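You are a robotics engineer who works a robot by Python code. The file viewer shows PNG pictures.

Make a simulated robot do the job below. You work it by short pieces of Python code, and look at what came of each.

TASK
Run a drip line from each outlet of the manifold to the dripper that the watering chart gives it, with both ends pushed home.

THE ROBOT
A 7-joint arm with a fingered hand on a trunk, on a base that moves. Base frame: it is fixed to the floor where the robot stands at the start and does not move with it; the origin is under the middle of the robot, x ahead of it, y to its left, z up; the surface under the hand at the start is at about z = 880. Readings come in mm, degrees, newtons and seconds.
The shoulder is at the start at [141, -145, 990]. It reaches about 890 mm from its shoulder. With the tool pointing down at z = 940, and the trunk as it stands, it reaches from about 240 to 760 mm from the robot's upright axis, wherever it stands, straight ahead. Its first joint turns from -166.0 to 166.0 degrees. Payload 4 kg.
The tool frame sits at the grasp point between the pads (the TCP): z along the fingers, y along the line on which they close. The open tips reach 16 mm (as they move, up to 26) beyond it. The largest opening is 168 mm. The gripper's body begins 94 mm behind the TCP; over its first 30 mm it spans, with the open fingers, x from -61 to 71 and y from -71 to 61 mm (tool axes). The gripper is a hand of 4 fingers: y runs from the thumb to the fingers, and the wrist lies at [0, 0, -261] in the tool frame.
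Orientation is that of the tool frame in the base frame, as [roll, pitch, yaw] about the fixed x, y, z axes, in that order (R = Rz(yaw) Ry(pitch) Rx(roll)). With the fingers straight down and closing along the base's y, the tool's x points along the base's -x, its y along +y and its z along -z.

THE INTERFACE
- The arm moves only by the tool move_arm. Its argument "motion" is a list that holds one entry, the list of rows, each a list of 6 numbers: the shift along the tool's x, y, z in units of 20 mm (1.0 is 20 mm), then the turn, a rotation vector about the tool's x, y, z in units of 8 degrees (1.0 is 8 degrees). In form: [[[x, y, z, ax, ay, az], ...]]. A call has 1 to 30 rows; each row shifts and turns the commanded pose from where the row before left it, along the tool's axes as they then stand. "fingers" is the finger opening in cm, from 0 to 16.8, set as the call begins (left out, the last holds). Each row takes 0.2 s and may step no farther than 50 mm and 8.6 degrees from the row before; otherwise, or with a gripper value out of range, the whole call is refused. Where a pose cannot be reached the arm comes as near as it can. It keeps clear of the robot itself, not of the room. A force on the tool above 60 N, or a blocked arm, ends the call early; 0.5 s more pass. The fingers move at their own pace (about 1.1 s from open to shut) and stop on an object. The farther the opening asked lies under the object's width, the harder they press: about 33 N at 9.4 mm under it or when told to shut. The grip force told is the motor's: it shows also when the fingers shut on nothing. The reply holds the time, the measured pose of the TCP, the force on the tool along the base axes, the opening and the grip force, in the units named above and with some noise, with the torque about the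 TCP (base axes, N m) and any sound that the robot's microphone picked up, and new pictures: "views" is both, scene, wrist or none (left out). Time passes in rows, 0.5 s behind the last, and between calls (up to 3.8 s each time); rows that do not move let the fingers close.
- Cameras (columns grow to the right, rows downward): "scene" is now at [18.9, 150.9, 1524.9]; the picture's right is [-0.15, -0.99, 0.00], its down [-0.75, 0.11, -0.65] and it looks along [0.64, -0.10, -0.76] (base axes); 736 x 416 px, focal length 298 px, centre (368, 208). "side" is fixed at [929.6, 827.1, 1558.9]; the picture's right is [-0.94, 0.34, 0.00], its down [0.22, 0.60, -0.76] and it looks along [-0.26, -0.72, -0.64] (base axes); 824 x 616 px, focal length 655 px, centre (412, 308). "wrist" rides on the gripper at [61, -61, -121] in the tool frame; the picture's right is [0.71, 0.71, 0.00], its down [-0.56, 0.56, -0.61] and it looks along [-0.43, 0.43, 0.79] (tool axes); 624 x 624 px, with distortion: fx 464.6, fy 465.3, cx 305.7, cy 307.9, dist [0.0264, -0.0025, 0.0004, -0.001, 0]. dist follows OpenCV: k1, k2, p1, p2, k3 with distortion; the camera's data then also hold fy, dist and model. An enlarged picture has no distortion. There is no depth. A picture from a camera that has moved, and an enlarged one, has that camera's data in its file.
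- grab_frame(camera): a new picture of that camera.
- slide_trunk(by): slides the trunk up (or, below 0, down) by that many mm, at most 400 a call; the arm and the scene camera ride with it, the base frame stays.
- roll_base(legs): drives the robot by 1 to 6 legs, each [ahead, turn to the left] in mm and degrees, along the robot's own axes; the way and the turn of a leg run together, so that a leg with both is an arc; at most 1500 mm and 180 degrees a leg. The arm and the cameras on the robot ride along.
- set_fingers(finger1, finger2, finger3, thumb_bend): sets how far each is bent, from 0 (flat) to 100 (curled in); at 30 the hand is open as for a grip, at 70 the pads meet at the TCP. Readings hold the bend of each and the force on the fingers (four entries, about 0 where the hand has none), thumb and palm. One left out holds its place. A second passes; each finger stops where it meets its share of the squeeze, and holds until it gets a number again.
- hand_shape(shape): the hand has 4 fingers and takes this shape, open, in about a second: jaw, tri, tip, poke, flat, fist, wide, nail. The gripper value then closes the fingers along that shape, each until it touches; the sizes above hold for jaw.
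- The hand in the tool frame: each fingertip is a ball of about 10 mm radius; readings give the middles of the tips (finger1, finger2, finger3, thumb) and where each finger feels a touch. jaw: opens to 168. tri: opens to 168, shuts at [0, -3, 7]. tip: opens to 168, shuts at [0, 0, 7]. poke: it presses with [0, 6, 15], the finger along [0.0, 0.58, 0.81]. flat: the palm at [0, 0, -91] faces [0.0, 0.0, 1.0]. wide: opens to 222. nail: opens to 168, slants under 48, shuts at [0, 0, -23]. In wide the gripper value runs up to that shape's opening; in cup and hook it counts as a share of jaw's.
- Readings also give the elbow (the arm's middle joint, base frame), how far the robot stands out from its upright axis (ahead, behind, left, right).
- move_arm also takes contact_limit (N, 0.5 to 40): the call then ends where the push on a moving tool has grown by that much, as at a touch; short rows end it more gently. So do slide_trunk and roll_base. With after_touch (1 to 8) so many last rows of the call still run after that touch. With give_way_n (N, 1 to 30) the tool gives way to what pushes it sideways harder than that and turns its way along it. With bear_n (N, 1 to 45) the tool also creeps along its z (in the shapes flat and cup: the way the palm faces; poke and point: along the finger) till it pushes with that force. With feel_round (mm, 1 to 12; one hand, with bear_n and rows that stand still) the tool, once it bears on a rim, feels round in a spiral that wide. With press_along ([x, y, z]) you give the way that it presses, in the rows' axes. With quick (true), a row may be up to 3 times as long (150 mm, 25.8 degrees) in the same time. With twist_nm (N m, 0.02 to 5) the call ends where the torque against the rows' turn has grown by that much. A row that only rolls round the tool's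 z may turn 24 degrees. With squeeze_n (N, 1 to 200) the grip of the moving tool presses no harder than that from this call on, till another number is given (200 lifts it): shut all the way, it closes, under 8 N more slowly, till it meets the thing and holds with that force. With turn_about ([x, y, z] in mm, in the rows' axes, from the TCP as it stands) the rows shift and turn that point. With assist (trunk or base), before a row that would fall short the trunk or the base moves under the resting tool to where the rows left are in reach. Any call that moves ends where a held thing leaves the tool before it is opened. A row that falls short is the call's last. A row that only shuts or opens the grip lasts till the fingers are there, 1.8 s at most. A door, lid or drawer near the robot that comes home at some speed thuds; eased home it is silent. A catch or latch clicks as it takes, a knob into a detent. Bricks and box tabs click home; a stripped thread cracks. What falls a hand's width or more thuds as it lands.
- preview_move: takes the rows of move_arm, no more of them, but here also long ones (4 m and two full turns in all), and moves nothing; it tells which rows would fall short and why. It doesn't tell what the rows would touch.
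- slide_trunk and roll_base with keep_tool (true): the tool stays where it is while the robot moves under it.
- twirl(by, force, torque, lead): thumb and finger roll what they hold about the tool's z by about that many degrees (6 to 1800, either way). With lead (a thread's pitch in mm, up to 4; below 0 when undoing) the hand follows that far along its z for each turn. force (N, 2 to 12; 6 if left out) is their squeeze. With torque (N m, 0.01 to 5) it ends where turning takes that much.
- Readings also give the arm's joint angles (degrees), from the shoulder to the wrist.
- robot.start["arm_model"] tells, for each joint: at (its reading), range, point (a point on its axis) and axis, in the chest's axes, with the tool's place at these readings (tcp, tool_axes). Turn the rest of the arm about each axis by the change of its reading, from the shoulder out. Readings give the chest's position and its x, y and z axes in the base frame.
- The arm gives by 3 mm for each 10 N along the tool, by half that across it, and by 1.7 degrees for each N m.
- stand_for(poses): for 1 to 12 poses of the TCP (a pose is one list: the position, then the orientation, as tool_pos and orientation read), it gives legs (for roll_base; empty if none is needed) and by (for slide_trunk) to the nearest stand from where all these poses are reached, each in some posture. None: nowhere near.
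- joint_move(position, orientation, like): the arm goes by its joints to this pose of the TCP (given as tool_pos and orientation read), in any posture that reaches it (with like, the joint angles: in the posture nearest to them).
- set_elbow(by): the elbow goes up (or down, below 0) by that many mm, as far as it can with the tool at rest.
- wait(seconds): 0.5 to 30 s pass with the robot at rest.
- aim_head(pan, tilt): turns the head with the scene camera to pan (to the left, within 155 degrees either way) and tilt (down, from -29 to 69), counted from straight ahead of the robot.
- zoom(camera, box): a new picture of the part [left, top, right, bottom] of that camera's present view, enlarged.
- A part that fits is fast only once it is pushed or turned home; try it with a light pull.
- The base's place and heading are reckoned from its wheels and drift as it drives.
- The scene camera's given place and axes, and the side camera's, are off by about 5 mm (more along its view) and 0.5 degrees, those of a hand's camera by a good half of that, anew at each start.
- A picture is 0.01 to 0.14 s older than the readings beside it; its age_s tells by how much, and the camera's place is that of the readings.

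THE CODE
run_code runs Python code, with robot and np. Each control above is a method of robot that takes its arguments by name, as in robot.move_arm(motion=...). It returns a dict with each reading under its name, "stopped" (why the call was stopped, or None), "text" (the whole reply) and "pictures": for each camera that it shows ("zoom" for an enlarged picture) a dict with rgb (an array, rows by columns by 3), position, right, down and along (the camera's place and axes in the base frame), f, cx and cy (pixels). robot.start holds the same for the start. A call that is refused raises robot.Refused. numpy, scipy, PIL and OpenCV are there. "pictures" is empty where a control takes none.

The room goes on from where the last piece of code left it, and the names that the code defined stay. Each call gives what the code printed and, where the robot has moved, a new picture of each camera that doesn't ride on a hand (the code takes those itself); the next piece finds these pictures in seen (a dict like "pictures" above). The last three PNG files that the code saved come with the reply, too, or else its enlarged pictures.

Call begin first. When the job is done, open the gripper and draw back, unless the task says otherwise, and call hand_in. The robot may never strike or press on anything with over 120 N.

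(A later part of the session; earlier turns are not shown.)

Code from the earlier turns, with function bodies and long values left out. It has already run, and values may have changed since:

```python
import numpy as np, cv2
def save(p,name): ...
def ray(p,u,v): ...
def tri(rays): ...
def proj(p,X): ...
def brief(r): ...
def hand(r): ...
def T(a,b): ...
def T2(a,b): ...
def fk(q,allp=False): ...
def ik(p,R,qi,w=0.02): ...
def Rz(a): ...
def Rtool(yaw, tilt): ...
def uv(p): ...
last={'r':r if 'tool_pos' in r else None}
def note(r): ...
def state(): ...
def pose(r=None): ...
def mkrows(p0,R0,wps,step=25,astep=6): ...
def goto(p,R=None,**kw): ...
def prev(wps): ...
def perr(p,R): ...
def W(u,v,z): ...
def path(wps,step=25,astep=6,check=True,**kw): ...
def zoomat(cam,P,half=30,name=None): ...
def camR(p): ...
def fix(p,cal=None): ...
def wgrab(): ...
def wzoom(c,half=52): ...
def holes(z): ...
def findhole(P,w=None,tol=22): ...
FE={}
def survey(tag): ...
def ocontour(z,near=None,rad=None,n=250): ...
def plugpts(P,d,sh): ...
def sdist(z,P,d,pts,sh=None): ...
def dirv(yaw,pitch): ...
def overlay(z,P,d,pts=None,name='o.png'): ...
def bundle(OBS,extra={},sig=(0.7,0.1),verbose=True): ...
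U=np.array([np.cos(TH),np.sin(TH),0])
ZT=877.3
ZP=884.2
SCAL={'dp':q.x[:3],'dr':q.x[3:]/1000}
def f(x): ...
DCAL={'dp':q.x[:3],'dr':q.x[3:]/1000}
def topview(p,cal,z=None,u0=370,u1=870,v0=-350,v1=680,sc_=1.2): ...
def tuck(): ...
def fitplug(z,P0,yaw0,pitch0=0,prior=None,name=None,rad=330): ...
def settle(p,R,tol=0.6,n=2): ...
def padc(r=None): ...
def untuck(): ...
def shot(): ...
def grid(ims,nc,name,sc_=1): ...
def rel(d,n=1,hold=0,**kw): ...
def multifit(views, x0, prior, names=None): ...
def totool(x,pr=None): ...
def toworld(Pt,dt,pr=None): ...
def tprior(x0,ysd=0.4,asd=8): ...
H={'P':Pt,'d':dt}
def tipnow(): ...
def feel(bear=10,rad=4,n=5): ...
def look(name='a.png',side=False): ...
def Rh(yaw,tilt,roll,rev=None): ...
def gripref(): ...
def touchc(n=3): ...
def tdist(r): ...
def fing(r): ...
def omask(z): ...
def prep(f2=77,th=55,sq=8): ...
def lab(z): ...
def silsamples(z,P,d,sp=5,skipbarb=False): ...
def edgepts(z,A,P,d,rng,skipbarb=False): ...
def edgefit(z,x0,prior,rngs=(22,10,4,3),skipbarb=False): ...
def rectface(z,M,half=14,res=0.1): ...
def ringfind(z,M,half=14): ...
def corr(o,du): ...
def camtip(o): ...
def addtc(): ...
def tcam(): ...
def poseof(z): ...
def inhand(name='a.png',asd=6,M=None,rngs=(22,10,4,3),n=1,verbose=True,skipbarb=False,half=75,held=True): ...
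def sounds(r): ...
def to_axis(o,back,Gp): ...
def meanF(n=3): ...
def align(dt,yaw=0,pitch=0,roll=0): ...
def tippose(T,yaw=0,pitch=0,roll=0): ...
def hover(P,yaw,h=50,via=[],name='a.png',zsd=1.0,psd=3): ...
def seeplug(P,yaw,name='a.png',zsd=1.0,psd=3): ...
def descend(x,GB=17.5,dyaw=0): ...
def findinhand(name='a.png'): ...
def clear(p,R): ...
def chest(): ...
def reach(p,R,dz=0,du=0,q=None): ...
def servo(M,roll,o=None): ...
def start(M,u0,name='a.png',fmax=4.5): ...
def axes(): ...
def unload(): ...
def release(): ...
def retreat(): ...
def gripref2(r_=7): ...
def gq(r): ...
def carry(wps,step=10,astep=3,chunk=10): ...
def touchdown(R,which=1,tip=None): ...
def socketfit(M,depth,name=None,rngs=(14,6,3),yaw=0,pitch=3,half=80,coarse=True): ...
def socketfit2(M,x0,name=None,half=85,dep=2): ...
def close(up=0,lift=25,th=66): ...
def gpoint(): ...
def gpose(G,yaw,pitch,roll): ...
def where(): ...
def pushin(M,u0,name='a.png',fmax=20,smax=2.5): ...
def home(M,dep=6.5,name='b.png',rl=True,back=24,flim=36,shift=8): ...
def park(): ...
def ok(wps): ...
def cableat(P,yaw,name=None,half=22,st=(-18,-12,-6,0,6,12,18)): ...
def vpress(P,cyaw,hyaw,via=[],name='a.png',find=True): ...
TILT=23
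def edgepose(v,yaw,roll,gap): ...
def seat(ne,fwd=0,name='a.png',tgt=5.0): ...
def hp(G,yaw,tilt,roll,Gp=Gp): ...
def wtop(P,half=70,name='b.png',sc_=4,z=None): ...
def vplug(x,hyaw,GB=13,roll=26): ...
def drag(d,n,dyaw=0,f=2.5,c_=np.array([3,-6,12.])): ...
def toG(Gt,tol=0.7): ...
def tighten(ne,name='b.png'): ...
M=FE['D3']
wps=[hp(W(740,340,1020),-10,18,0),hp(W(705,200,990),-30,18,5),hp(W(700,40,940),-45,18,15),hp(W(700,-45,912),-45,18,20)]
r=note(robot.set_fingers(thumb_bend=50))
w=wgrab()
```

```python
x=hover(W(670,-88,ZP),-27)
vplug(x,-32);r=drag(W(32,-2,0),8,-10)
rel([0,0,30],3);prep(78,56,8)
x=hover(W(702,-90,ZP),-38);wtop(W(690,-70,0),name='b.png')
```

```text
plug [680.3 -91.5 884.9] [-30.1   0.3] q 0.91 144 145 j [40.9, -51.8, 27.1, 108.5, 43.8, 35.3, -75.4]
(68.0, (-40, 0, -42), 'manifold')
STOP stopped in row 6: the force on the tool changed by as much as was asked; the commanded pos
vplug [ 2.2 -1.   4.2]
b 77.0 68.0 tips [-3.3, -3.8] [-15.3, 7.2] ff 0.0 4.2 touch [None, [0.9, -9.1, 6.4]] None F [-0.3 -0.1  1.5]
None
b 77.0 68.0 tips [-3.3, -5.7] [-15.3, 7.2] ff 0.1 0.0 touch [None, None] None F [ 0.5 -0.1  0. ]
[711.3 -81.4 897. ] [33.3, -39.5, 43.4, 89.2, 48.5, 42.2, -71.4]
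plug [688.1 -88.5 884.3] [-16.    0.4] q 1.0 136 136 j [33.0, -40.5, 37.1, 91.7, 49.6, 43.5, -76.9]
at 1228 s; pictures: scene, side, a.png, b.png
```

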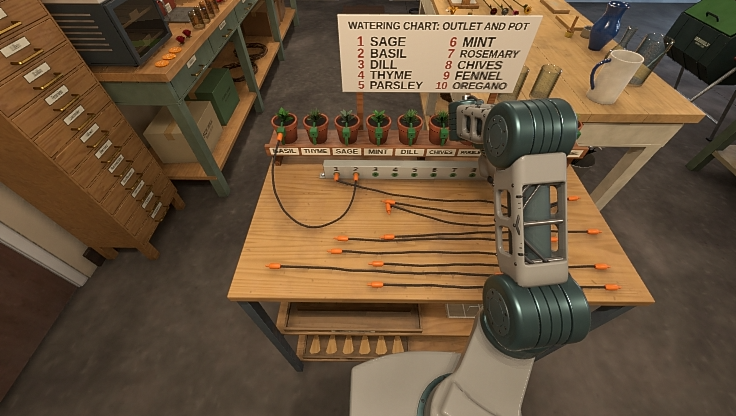

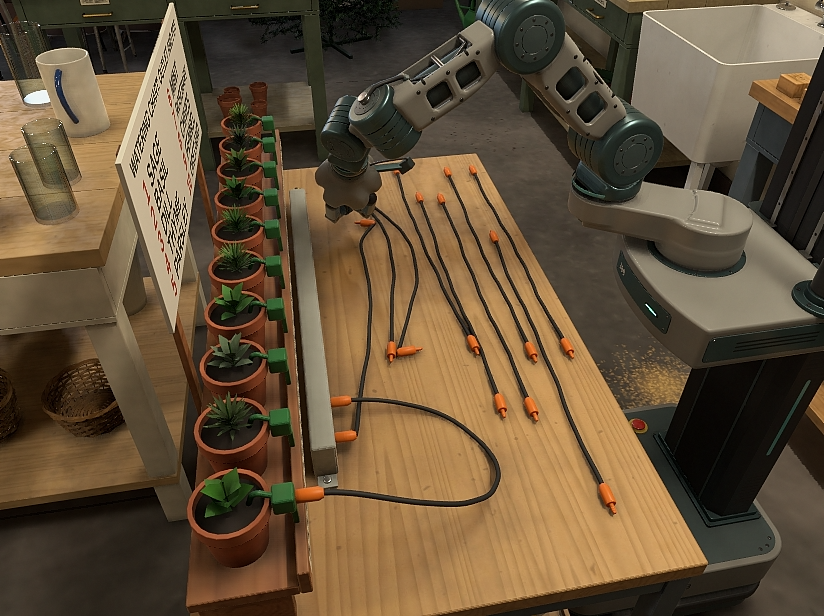

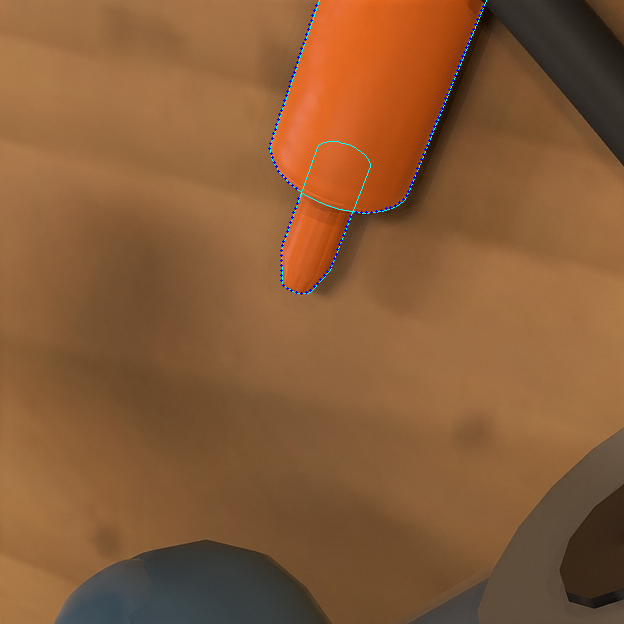

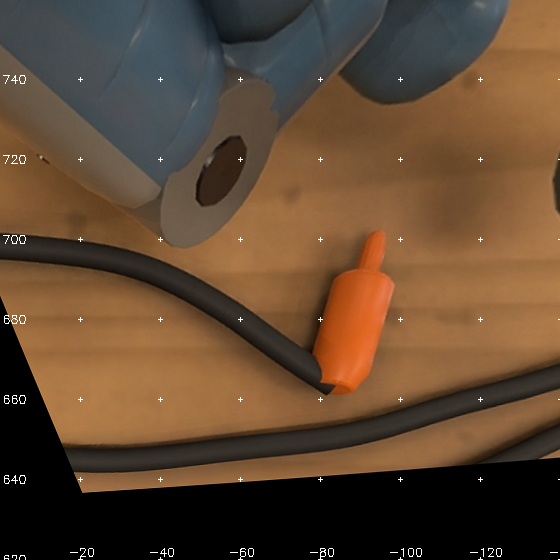

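```python
prep(77,56,8)
P=vpress(W(694,-34,ZT+3),72,75,via=[(W(650,-60,1010),Rh(20,TILT,20))])
r=drag(W(-27,-4,0),6,4,f=2.5);rel([0,0,35],3);prep(78,56,8)
x=hover(W(677,-90,ZP),-25,via=[(W(640,-60,1000),Rh(20,TILT,20))]);wtop(W(680,-70,0),name='b.png')
```

```text
cable [691.  -33.  880.3] 68.8 7 [ 1.1  0.4 -0.7 -1.4 -0.8  0.   1.4]
STOP stopped in row 7: the force on the tool changed by as much as was asked; the commanded pos
vpress [ 0.3 -1.   4.5]
b 76.0 69.0 tips [-1.9, -3.3] [-14.3, 7.4] ff 0.0 0.0 touch [None, None] None F [0.4 1.2 1.9]
None
b 76.0 69.0 tips [-1.9, -3.3] [-15.0, 7.2] ff 0.0 0.0 touch [None, None] None F [1.6 2.7 2.1]
[652.7 -31.1 893.8] [88.3, -68.2, 30.6, 113.0, -24.5, 6.7, -173.6]
plug [669.9 -86.2 885.1] [-13.7   0.4] q 0.94 160 160 j [53.9, -67.2, 32.9, 98.6, 45.6, 38.2, -78.5]
at 1251 s; pictures: scene, side, a.png, b.png
```

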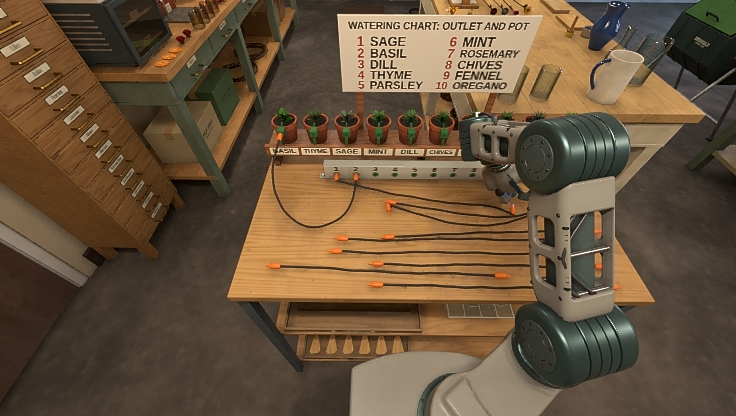

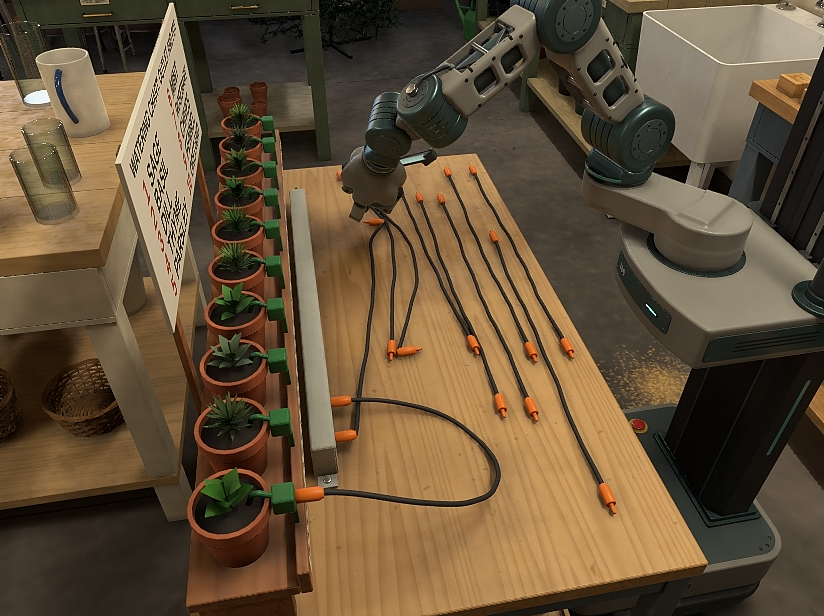

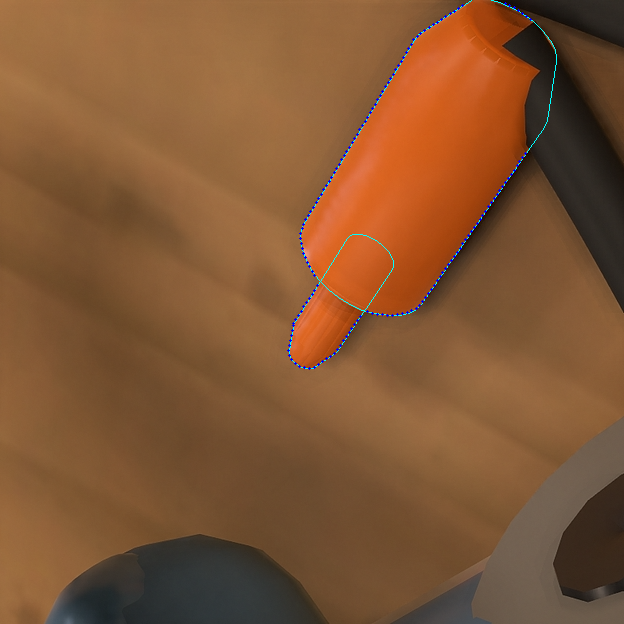

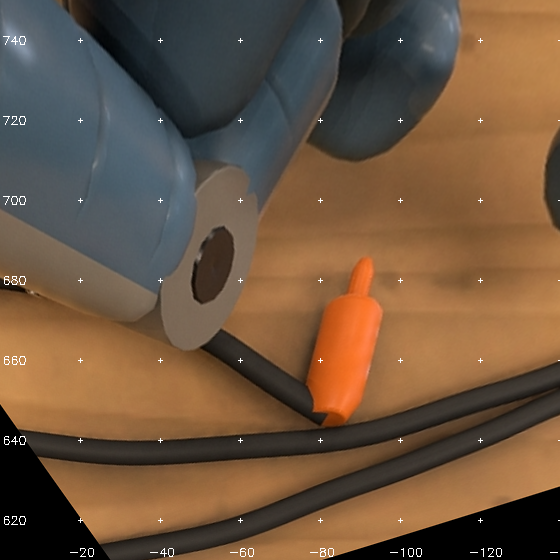

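```python
prep(77,56,8)
P=vpress(W(668,-45,ZT+3),62,70,via=[(W(650,-60,1010),Rh(20,TILT,20))])
r=drag(W(30,2,0),6,6,f=2.5);r=drag(W(25,0,0),6,14,f=2.5);rel([0,0,35],3);prep(78,56,8)
x=hover(W(705,-90,ZP),-30,via=[(W(650,-60,1000),Rh(20,TILT,20))]);wtop(W(700,-70,0),name='b.png')
```

```text
cable [669.1 -45.6 880.3] 59.1 7 [ 1.1  0.1 -0.6 -0.8 -1.  -0.2  1.4]
STOP stopped in row 8: the force on the tool changed by as much as was asked; the commanded pos
vpress [0.3 0.9 3.1]
b 76.0 69.0 tips [-2.1, -2.9] [-14.1, 8.0] ff 0.0 0.0 touch [None, None] None F [1.  0.6 1.7]
None
b 76.0 69.0 tips [-2.1, -2.9] [-14.1, 8.0] ff 0.0 0.0 touch [None, None] None F [-0.2  0.3  1.5]
[688.6 -37.9 892.3] [84.5, -66.1, 33.9, 106.7, -22.2, 8.3, -168.8]
None
b 76.0 69.0 tips [-2.9, -3.6] [-14.1, 8.0] ff 0.0 0.1 touch [None, None] None F [-0.9 -0.3  4.1]
[712.8 -39.7 890.3] [95.2, -73.9, 49.5, 78.5, -33.0, 25.0, -173.6]
plug [716.8 -99.3 885.2] [-30.6   0.3] q 0.84 143 144 j [62.8, -77.3, 48.7, 70.4, 57.5, 48.6, -88.5]
at 1275 s; pictures: scene, side, a.png, b.png
```

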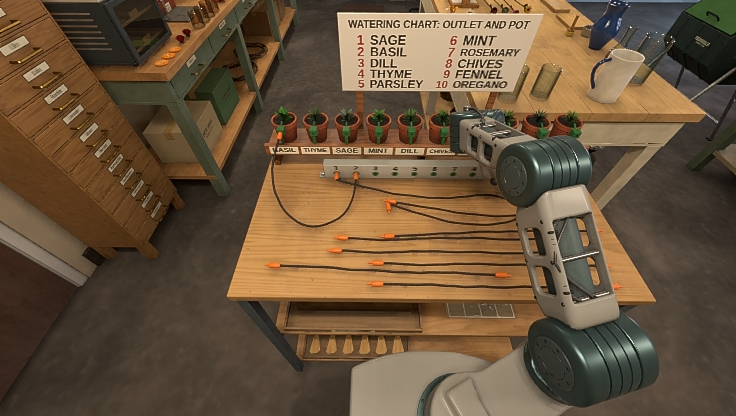

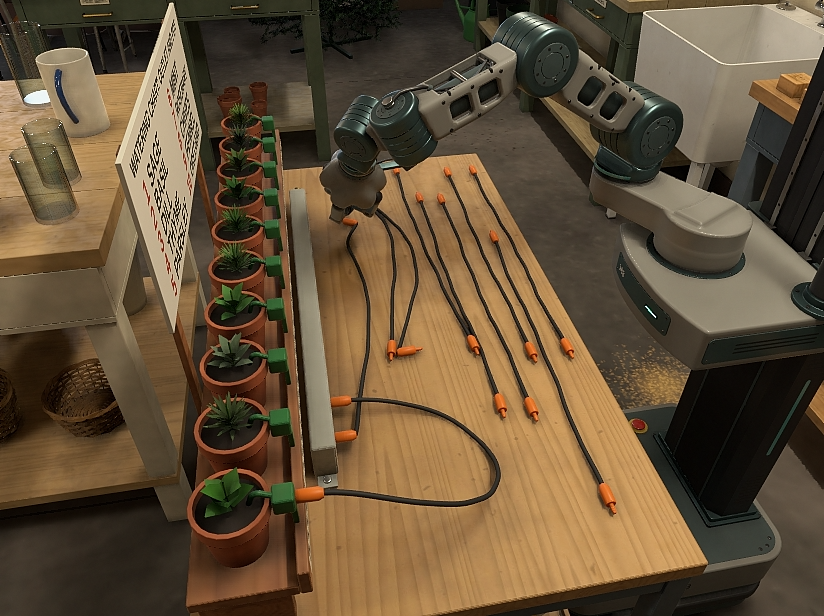

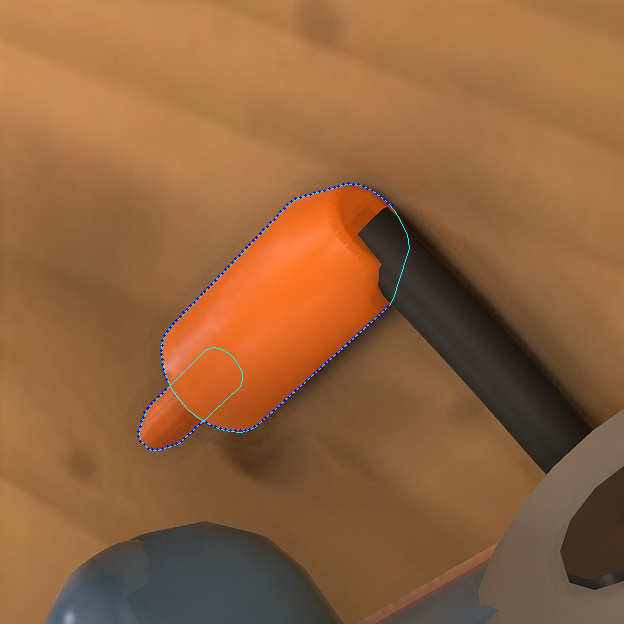

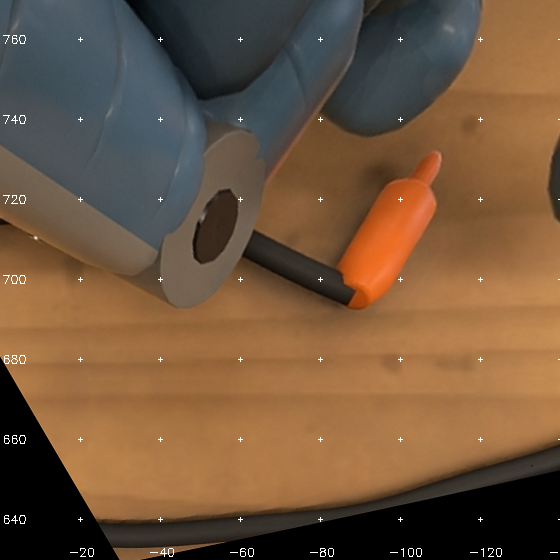

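```python
def offs():
    r=last['r'];a=np.array(r['fingertips'][1][1:]);b=np.array(r['fingertips'][3][1:]);t=(b-a)/np.linalg.norm(b-a);n=np.array([t[1],-t[0]])
    return round(float((gpoint()[0][1:]-(a+b)/2)@n),1)
def seat(side,v,name='a.png'):
    # plug already hovers near the edge; side=+1: barb to the left, -1: barb to the right
    if side>0: na=W(-0.1,0,0.995);ne=W(-0.28,0,0.96);Gc=W(784.3,v,942.7)
    else: na=W(-0.55,0,0.835);ne=W(-0.74,0,0.67);Gc=W(781.5,v,940.8)
    state();o=inhand(None);toG(Gc+6*na)
    r=rel(-na*12,12,contact_limit=2.2);r=state();fing(r);where()
    r=rel([0,0,0],2,squeeze_n=2.5);d=pose()[1]@H['d']
    for i in range(9):
        r=rel(-1.4*ne+0.2*d,1,hold=2)
        if i>=3:
            o=findinhand(None) if i==3 else inhand(None,verbose=False,rngs=(14,6,3))
            print('   ',gpoint()[0],offs(),o['nq'],o['x'][3:],'ff',r['finger forces'][1],r['finger forces'][4],uv(np.array(r['contact_force'])))
            if offs()<2.9: break
        if np.linalg.norm(r['contact_force'])>10: break
    if name: save(o['im'],name)
    return ne
def tighten(ne,name='b.png'):
    rel([0,0,0],1,squeeze_n=200);r=note(robot.set_fingers(finger2=78));fing(r)
    r=rel([0,0,0],1,squeeze_n=13)
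    for tb in (69,70,70,70):
        r=note(robot.set_fingers(thumb_bend=tb));fing(r)
        if r['finger forces'][4]<9: r=state()
        if r['finger forces'][4]>9: break
        rel(0.7*ne,1,hold=1)
    else: raise RuntimeError('not tight')
    r=rel(4*ne,2,hold=2);fing(r)
    if not tdist(r): raise RuntimeError('not held')
    r=rel(10*ne,2,hold=2);fing(r)
    o=findinhand(name);where();print('gq',gq(r),'offs',offs());return o
e=descend(x,GB=16,dyaw=-8);r=close(lift=0);rel(W(-4,0,20),4)
o=findinhand(None);where()
wps=[gpose(W(720,-75,945),-62,0,-5),gpose(W(750,-68,965),-88,0,-28),gpose(W(776,-65,949),-90,0,-30)];print([clear(*w_) for w_ in wps])
carry(wps,chunk=15);ne=seat(-1,-65)
```

```text
STOP stopped in row 11: the force on the tool changed by as much as was asked; the commanded po
err [-0.7  1.3  4.1] [0.0, 1.4, 0.0, 0.0, 0.1, 0.1]
b 77.0 56.0 tips [-4.0, -4.9] [-38.9, 6.6] ff 1.4 0.1 touch [[3.9, 3.8, -4.0], None] None F [-0.6  0.8  1. ]
b 77.0 63.0 tips [-4.0, -4.4] [-27.6, 9.1] ff 2.5 7.9 touch [[-2.2, -8.4, 2.6], [3.1, -26.9, 15.3]] 23.1 F [-2.3 -1.5  6.3]
b 76.0 64.0 tips [-2.0, -3.4] [-26.3, 8.8] ff 5.3 5.2 touch [[0.1, -8.0, 2.8], [1.7, -18.9, 6.9]] 11.8 F [-0.2 -0.5 -0.5]
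gq [-6.   6.2]
inhand tip [-25.   -5.6  17.9] yaw,pitch [-34.8   1.6] GB 17.4 G-c [2.  1.7 4.9] n 90 88
  f2 [710.9 -76.1 914.7] th [693.4 -97.  914.2] G [704.5 -89.4 907.7] [  0.  -11.5   9.9]
[(46.1, (0, 46, -38), 'rail'), (34.2, (0, 46, -38), 'drip'), (10.4, (0, 46, -38), 'drip')]
  c [734.2 -98.6 947.3] ff 5.3 5.1 13.2 [-5.6  5.4] F [ 0.1 -0.6 -0.2]
  c [776.  -91.3 948.5] ff 5.2 5.0 11.8 [-6.3  5.2] F [ 0.4 -0.1  0.7]
inhand tip [-25.   -5.7  17.9] yaw,pitch [-90.1  -0.1] GB 17.5 G-c [1.9 1.2 5.2] n 88 88
STOP stopped in row 10: the force on the tool changed by as much as was asked; the commanded po
b 77.0 64.0 tips [-2.8, -4.3] [-26.3, 8.8] ff 6.0 5.4 touch [[-1.4, -6.9, 2.2], [1.2, -19.5, 7.2]] 13.8 F [-1.1 -0.2 -0.8]
  f2 [783.9 -62.3 957. ] th [770.  -60.1 934. ] G [782.7 -64.6 940.6] [  0.  -11.5   9.9]
inhand tip [-25.5  -8.5  14.9] yaw,pitch [-91.2   0.2] GB 16.9 G-c [1.3 0.2 4.3] n 92 91
    [  0.  -14.    7.2] 5.5 91 [-91.2   0.2] ff 7.0 4.5 [-4.5  1.3  5.4]
    [  0.  -15.2   4.8] 2.8 93 [-90.9   0.2] ff 7.1 2.3 [-1.1  0.6  6.3]
at 1304 s; pictures: scene, side, a.png
```

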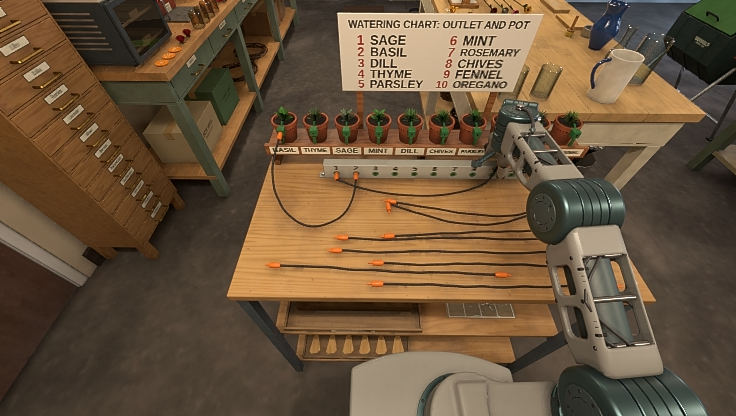

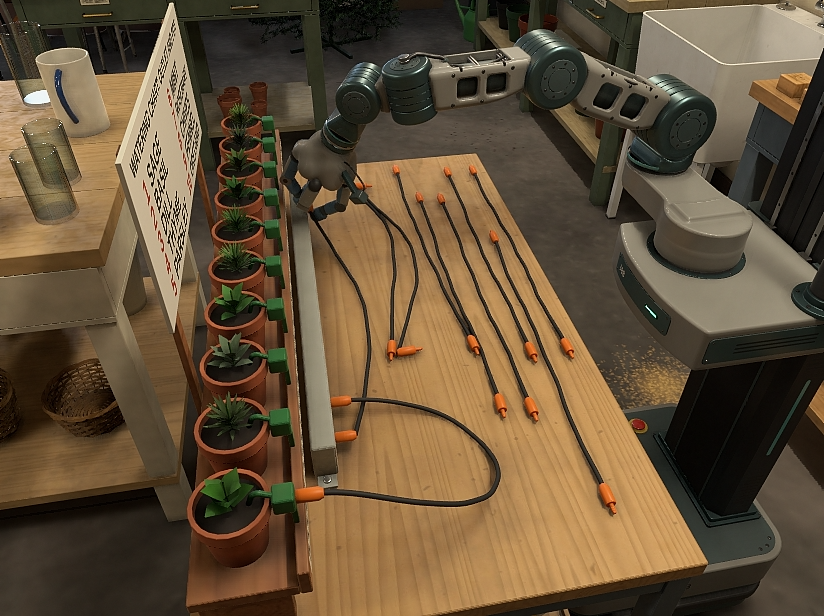

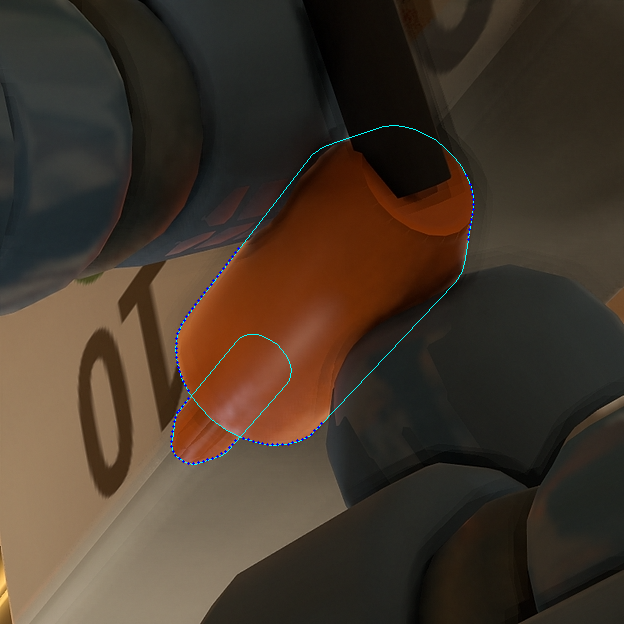

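```python
o=tighten(ne,'a.png')
```

```text
b 78.0 63.0 tips [-5.8, -5.4] [-29.5, 9.0] ff 8.7 3.3 touch [[0.4, -9.3, -3.1], [-0.3, -23.4, 4.9]] 16.2 F [-1.2 -0.6  6.1]
b 77.0 65.0 tips [-5.2, -5.1] [-28.8, 11.0] ff 8.6 3.5 touch [[-0.5, -10.1, -0.7], [-0.2, -22.9, 4.9]] 14.0 F [-1.2 -0.6  6.5]
b 77.0 66.0 tips [-3.4, -6.0] [-25.3, 11.9] ff 7.8 5.0 touch [[-0.4, -9.4, -1.8], [-0.3, -20.9, 3.8]] 12.8 F [-1.9  0.1  3.7]
b 77.0 67.0 tips [-1.6, -3.5] [-23.9, 11.5] ff 14.6 12.4 touch [[1.2, -7.9, -0.6], [0.1, -19.3, 4.7]] 12.6 F [-2.8  1.4  5.1]
b 76.0 67.0 tips [-0.8, -3.4] [-23.9, 11.5] ff 10.7 10.8 touch [[0.4, -7.0, 0.1], [0.0, -17.6, 8.7]] 13.7 F [-0.5  0.   0.3]
b 75.0 67.0 tips [-0.8, -1.9] [-22.1, 9.4] ff 9.2 9.3 touch [[0.0, -6.6, 0.6], [-0.2, -18.6, 7.3]] 13.7 F [ 0.2  0.2 -0.2]
inhand tip [-26.1  -6.9  16.2] yaw,pitch [-92.9  -2.2] GB 17.0 G-c [1.3 0.5 3.7] n 86 85
  f2 [780.1 -62.9 960.7] th [768.5 -62.9 940.1] G [775.2 -63.9 947.5] [  0.  -11.2   7.6]
gq [-5.8  2.5] offs 2.4
at 1313 s; pictures: scene, side, a.png
```

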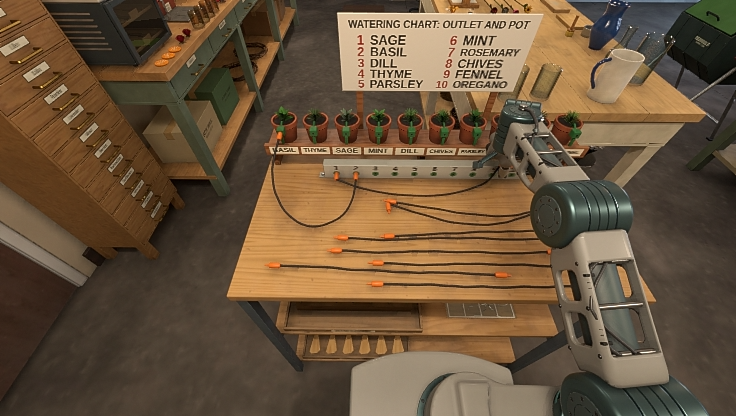

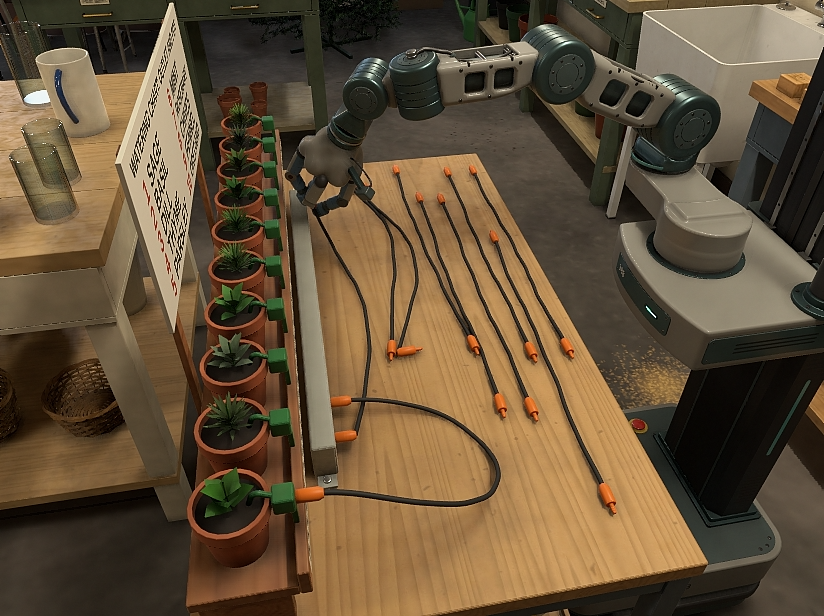

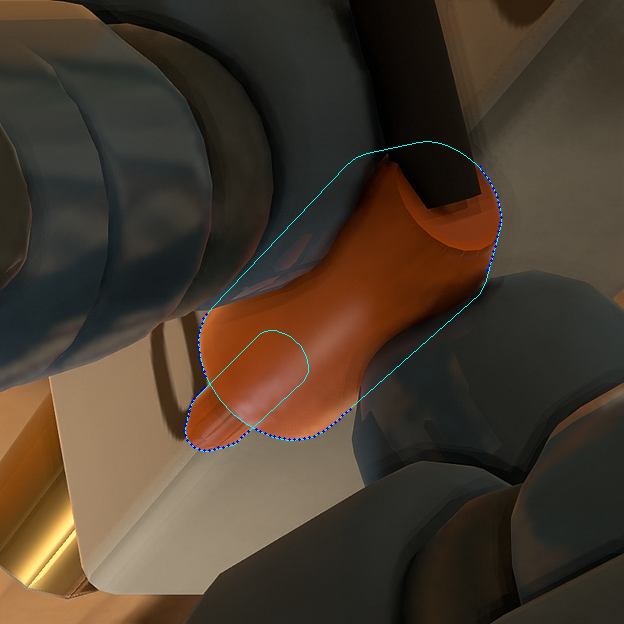

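```python
r=note(robot.set_fingers(finger2=77));fing(r);r=state();fing(r);o=inhand(None);print(gq(r),offs())
if not (1.0<offs()<5): raise RuntimeError('check')
M=FE['D3'];RL=0
wps=[gpose(W(720,-50,990),-70,0,-20),gpose(W(600,80,1010),-40,0,-10),gpose(W(540,280,1010),-10,0,RL),gpose(W(600,400,1020),0,0,RL),tippose(M+W(-90,0,8),0,0,RL),tippose(M+W(-20,0,0),0,0,RL)]
carry(wps,step=20,astep=5,chunk=12);state()
o=inhand('b.png',M=M,half=90);print(gq(last['r']),offs())
o,u0=servo(M,RL,o);o,dep,snap=pushin(M,u0);print(dep,snap)
```

```text
b 74.0 69.0 tips [1.8, -1.6] [-18.7, 9.6] ff 10.3 10.5 touch [[-0.1, -4.2, 2.2], [0.0, -15.0, 9.5]] 13.0 F [-0.3 -0.4 -0.1]
b 74.0 69.0 tips [1.8, -1.6] [-18.7, 9.6] ff 10.0 10.1 touch [[-0.2, -3.5, 2.2], [0.0, -16.4, 7.1]] 13.8 F [ 0.1  0.5 -0.7]
inhand tip [-26.1  -4.7  17.1] yaw,pitch [-92.7  -2.2] GB 17.3 G-c [0.9 0.2 2.6] n 83 81
[-5.3  3.8] 3.2
  c [ 665.1    6.5 1001.9] ff 10.0 9.6 13.6 [-6.2  3.4] F [ 0.2 -0.5  0.5]
  c [ 585.4  215.6 1009.3] ff 10.1 9.8 13.1 [-6.4  3.3] F [ 0.2 -0.5 -0.2]
  c [ 665.1  399.2 1021.7] ff 9.9 10.1 12.4 [-6.2  3.3] F [-0.4 -0.8 -0.1]
  c [ 808.9  397.  1017. ] ff 9.9 10.0 13.3 [-5.8  2.6] F [-0.  -0.4 -0.1]
inhand tip [-25.9  -5.2  16.9] yaw,pitch [-1.5  0. ] GB 17.3 G-c [1.2 0.7 3.5] n 72 67
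 hole-M [ 0.   0.3 -1.9] 0.87 tip-hole [-19.4  -2.3   0.5]
[-5.7  3.9] 3.3
inhand tip [-26.   -5.2  17. ] yaw,pitch [0.  0.2] GB 16.7 G-c [1.3 0.7 3.7] n 73 70
 hole-M [ 0.  -1.1 -1.1] 0.89 tip-hole [-14.4   0.9  -1.8]
  tip-hole [-9.4 -0.1  0.1] 0.87 86 [0.  0.2]
  tip-hole [-5.  -0.1  0.3] 0.73 90 [ 0.1 -0. ]
b 74.0 69.0 tips [1.8, -1.6] [-17.8, 9.9] ff 9.6 10.3 touch [[0.7, -4.2, 2.0], [0.0, -15.6, 9.1]] 13.4 F [-1.5 -0.8 -0.8]
  depth [ 2.5  1.1 -0.1] [-1.2 -1.1]
  depth [ 3.2 -0.1 -0.7] slip [-0.2 -0.   0.3] [-1.4 -0.3] F [-2.8 -0.5  0.2] ff [0.1, 10.1] [-5.8  4. ] [] 62
  depth [ 5.2  0.3 -0.8] slip [ 0.   0.3 -0.3] [-1.  -0.4] F [-4.2 -0.  -0.2] ff [0.0, 10.2] [-6.3  3.2] [] 63
  depth [ 7.8  0.6 -1.2] slip [-0.   0.  -0.4] [-1.7 -1.1] F [-3.6 -0.5 -0.3] ff [0.0, 10.0] [-5.1  4.3] [] 63
  depth [ 8.   0.6 -1.3] slip [-0.2 -0.1 -0.5] [-2.1 -1.4] F [-4.8 -0.7 -0.4] ff [0.1, 9.7] [-6.1  3.4] [] 62
  depth [ 9.3 -1.1 -1.2] slip [-0.5 -0.1 -0.4] [-2.  -0.8] F [-8.6 -1.1 -0.3] ff [0.0, 9.7] [-6.3  3.3] [] 64
  depth [ 9.8 -1.1 -1.4] slip [-0.3 -0.1 -0.8] [-2.4 -0.8] F [-10.4  -1.6  -0.8] ff [0.0, 9.4] [-6.5  2.9] [] 67
  depth [ 8.7  1.2 -1. ] slip [-3.3  0.2 -0.4] [-1.2 -1.8] F [-7.7 -0.7 -0.6] ff [0.0, 10.1] [-5.6  3.9] [] 65
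8.652162480296585 False
at 1346 s; pictures: scene, side, b.png, a.png
```

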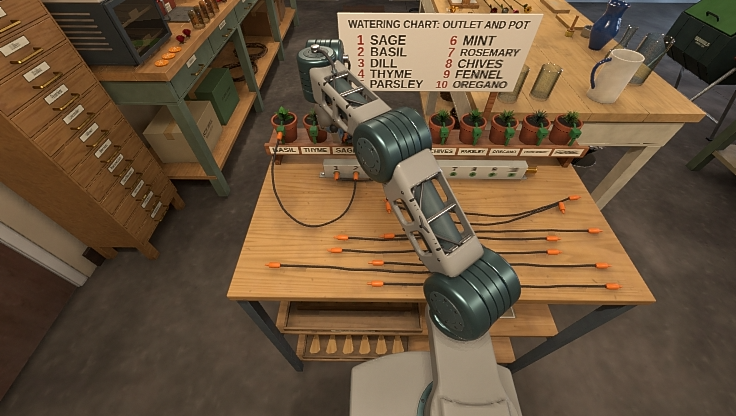

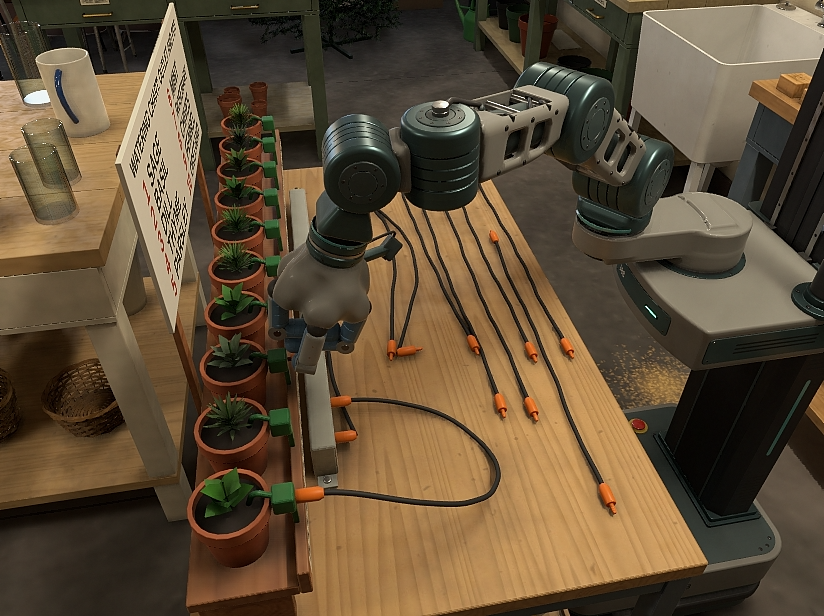

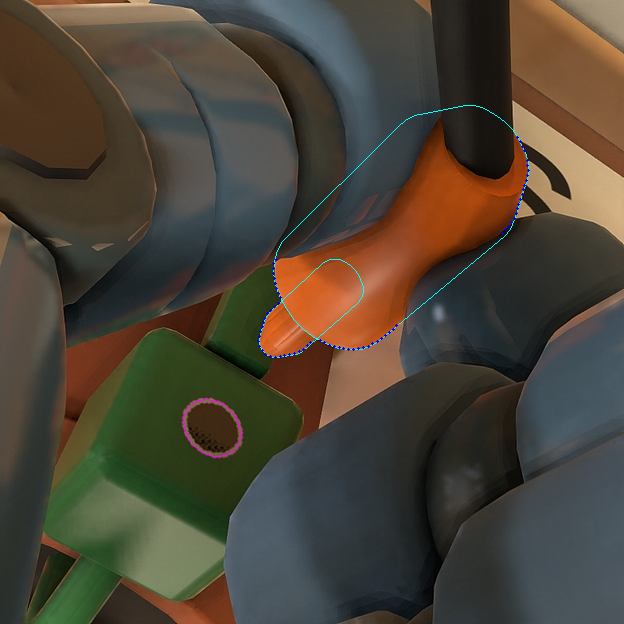

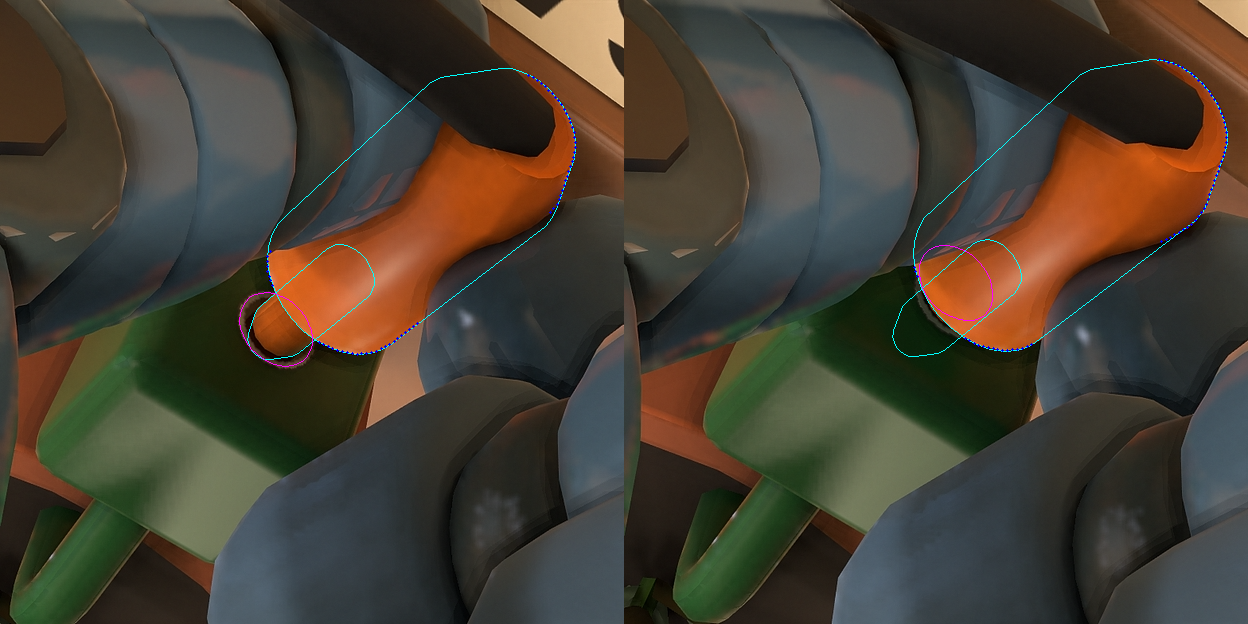

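```python
home(M,8,shift=10)
```

```text
socket: face-M [-4.8 -1.2 -1. ] yaw,pitch [3.4 2.7] n 90 90
  to taper [-0.6  1.2 -6.9]
b 76.0 67.0 tips [-3.5, -2.7] [-23.1, 11.4] ff 12.9 11.6 touch [[-3.1, -6.6, 0.7], [-2.1, -16.9, 9.6]] 13.6 F [-4.4 -1.8  2.7]
   [0.2 1.4 0.3] F [-9.3 -0.6  0.7] [0.1, 13.9] 12.2 []
   [2.  1.2 1.4] F [-16.1  -1.1   0.5] [0.1, 14.9] 14.0 []
   [6.8 0.6 2.2] F [-11.6  -0.1   0.4] [0.1, 13.6] 12.5 ['heard: snap']
   [6.8 0.5 2.4] F [-11.6  -0.4   0.1] [0.0, 13.9] 13.1 []
   [7.  0.5 2.3] F [-14.1  -0.3   1.4] [0.0, 15.2] 13.4 []
   [7.2 0.7 2.7] F [-16.1  -0.6   0.3] [0.0, 14.9] 12.5 []
socket: face-M [-0.2 -0.1 -0.9] yaw,pitch [1.6 0.2] n 82 80
SNAP
at 1371 s; pictures: scene, side, b.png
```

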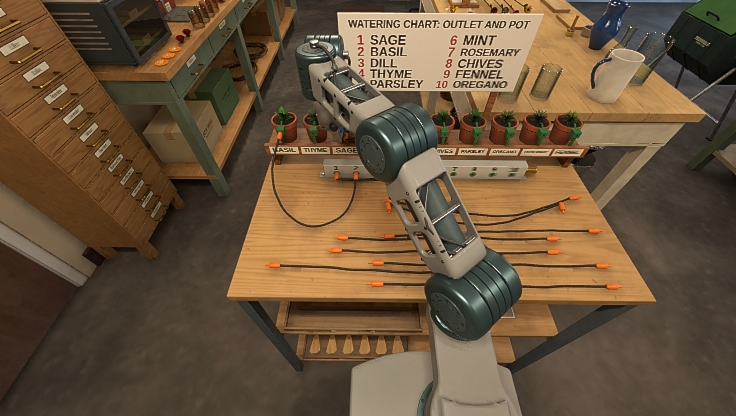

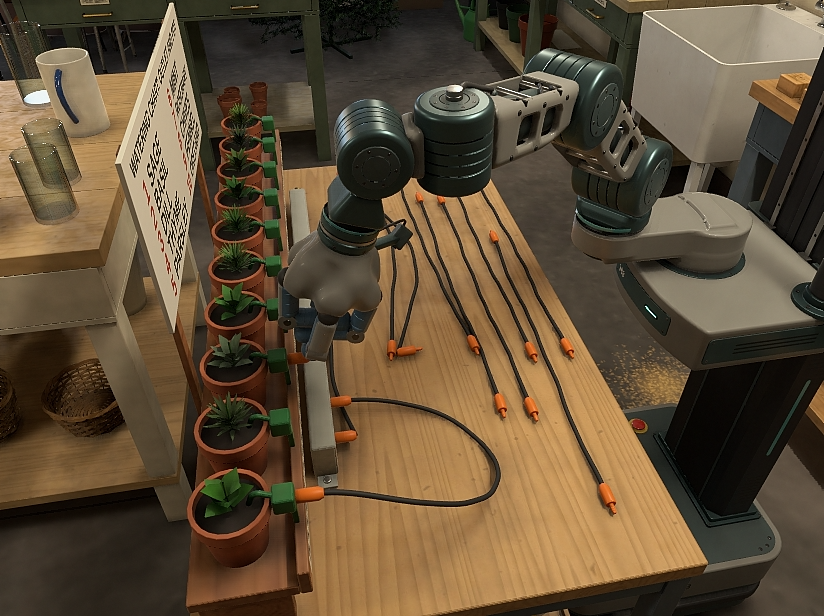

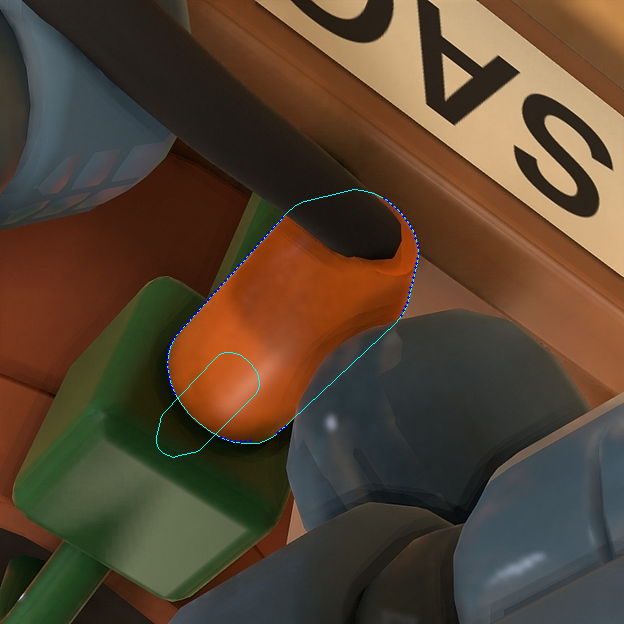

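```python
r=rel(W(-3,0,30),5);r=rel(W(-10,0,30),4);w=wgrab();save(w['rgb'],'c.png');r=rel(W(-50,0,20),4)
park();z=look('a.png')
b=zoomat('side',W(780,300,940),110,'b.png')
```

```text
at 1384 s; pictures: scene, side, c.png, a.png, b.png
```

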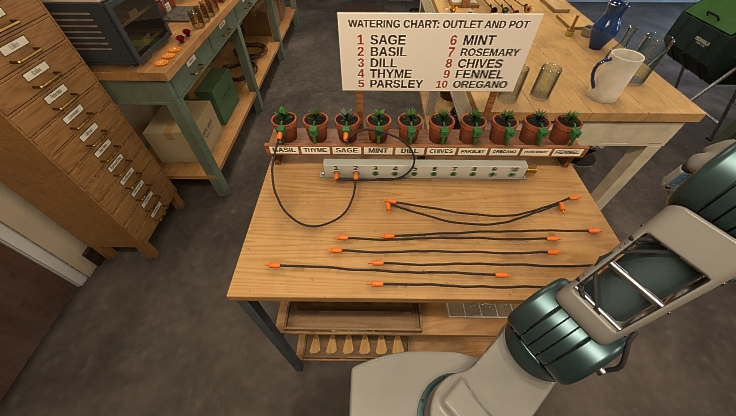

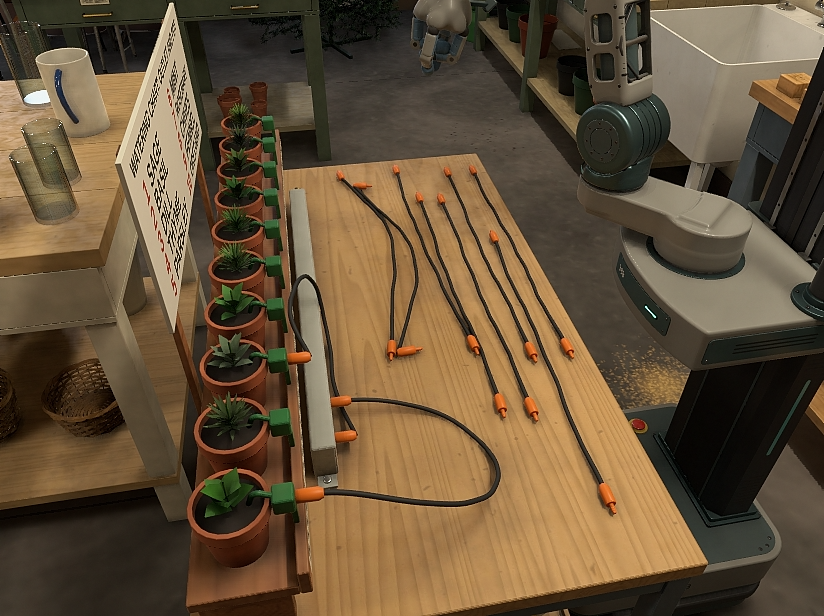

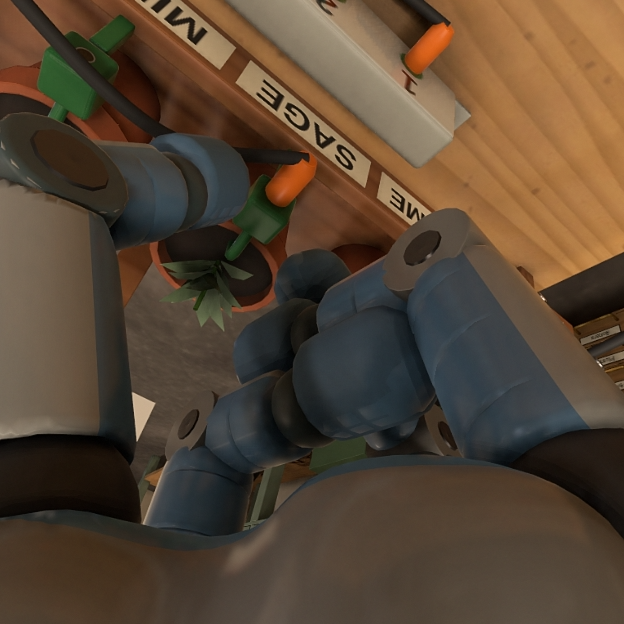

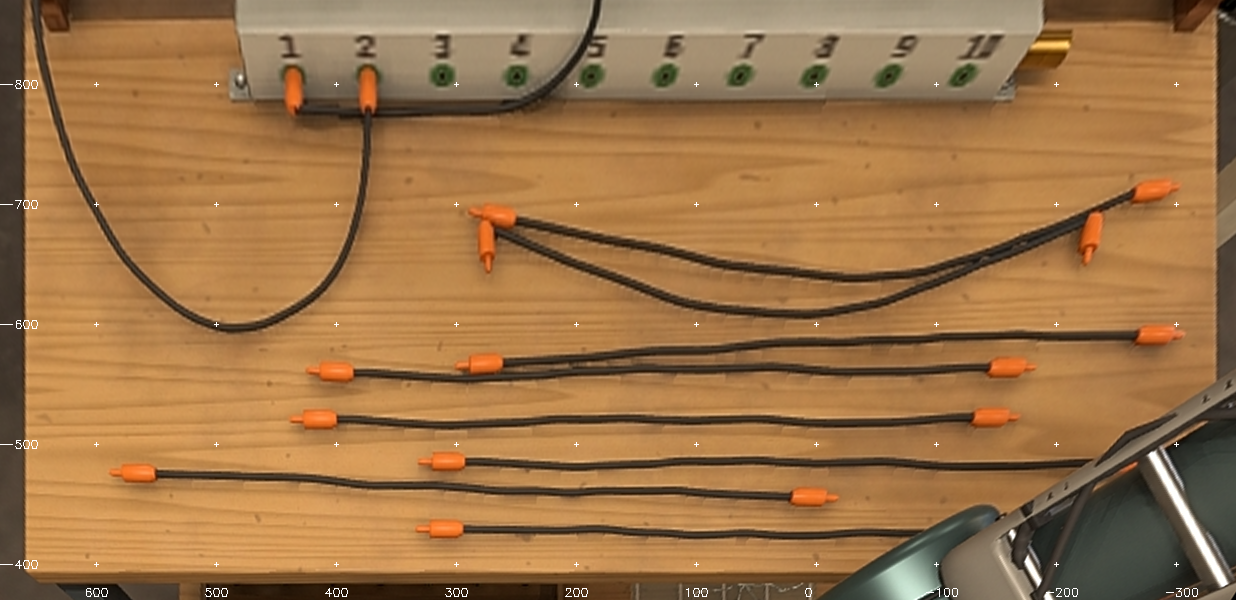

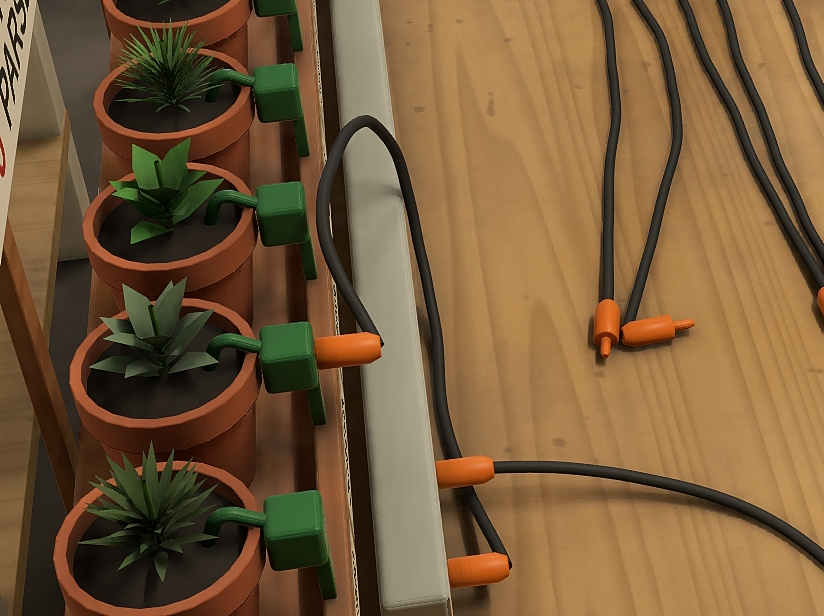

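```python
from scipy.ndimage import distance_transform_edt, map_coordinates
sc_z=zoomat('scene',W(790,300,950),50,'a.png');sd_z=zoomat('side',W(780,300,940),110,None)
def darkmask(z):
    im=z['rgb'].astype(float);return (im.max(2)<75)&(im.max(2)-im.min(2)<16)
A_=fix(sc_z,SCAL);B_=fix(sd_z,DCAL)
side_pts=[(490,528),(462,485),(443,430),(437,370),(432,310),(420,240),(405,180),(390,140),(365,122),(338,145),(324,200),(330,250),(355,300),(378,340)]
im=sc_z['rgb'].copy()
for k,pt in enumerate(side_pts):
    o_,d_=ray(B_,*pt);zs=np.arange(875,1080,1.);P_=o_+np.outer((zs-o_[2])/d_[2],d_);px=proj(A_,P_)
    g=map_coordinates(cv2.GaussianBlur(sc_z['rgb'].max(2).astype(np.float32),(0,0),1.5),[px[:,1],px[:,0]],order=1,cval=255)
    good=(P_@U<826)&((P_@U<784)|(zs>937));g[~good]=255;i=g.argmin();print(pt,uv(P_[i]),round(float(g[i])));cv2.circle(im,tuple(int(a) for a in px[i]),3,(0,255,255),1)
save(im,'a.png')
```

```text
(490, 528) [765.4 408.  891. ] 47
(462, 485) [775.6 368.  879. ] 28
(443, 430) [ 782.4  476.6 1032. ] 45
(437, 370) [780.9 312.4 905. ] 47
(432, 310) [779.4 243.4 883. ] 42
(420, 240) [781.3 213.6 908. ] 45
(405, 180) [785.5 197.8 938. ] 42
(390, 140) [ 790.1  313.3 1053. ] 33
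(365, 122) [803.2 166.  956. ] 31
(338, 145) [819.5 162.7 940. ] 27
(324, 200) [ 819.5  378.4 1075. ] 24
(330, 250) [ 819.1  398.9 1065. ] 19
(355, 300) [ 813.4  369.8 1010. ] 47
(378, 340) [ 802.7  469.9 1078. ] 21
at 1384 s; pictures: a.png
```

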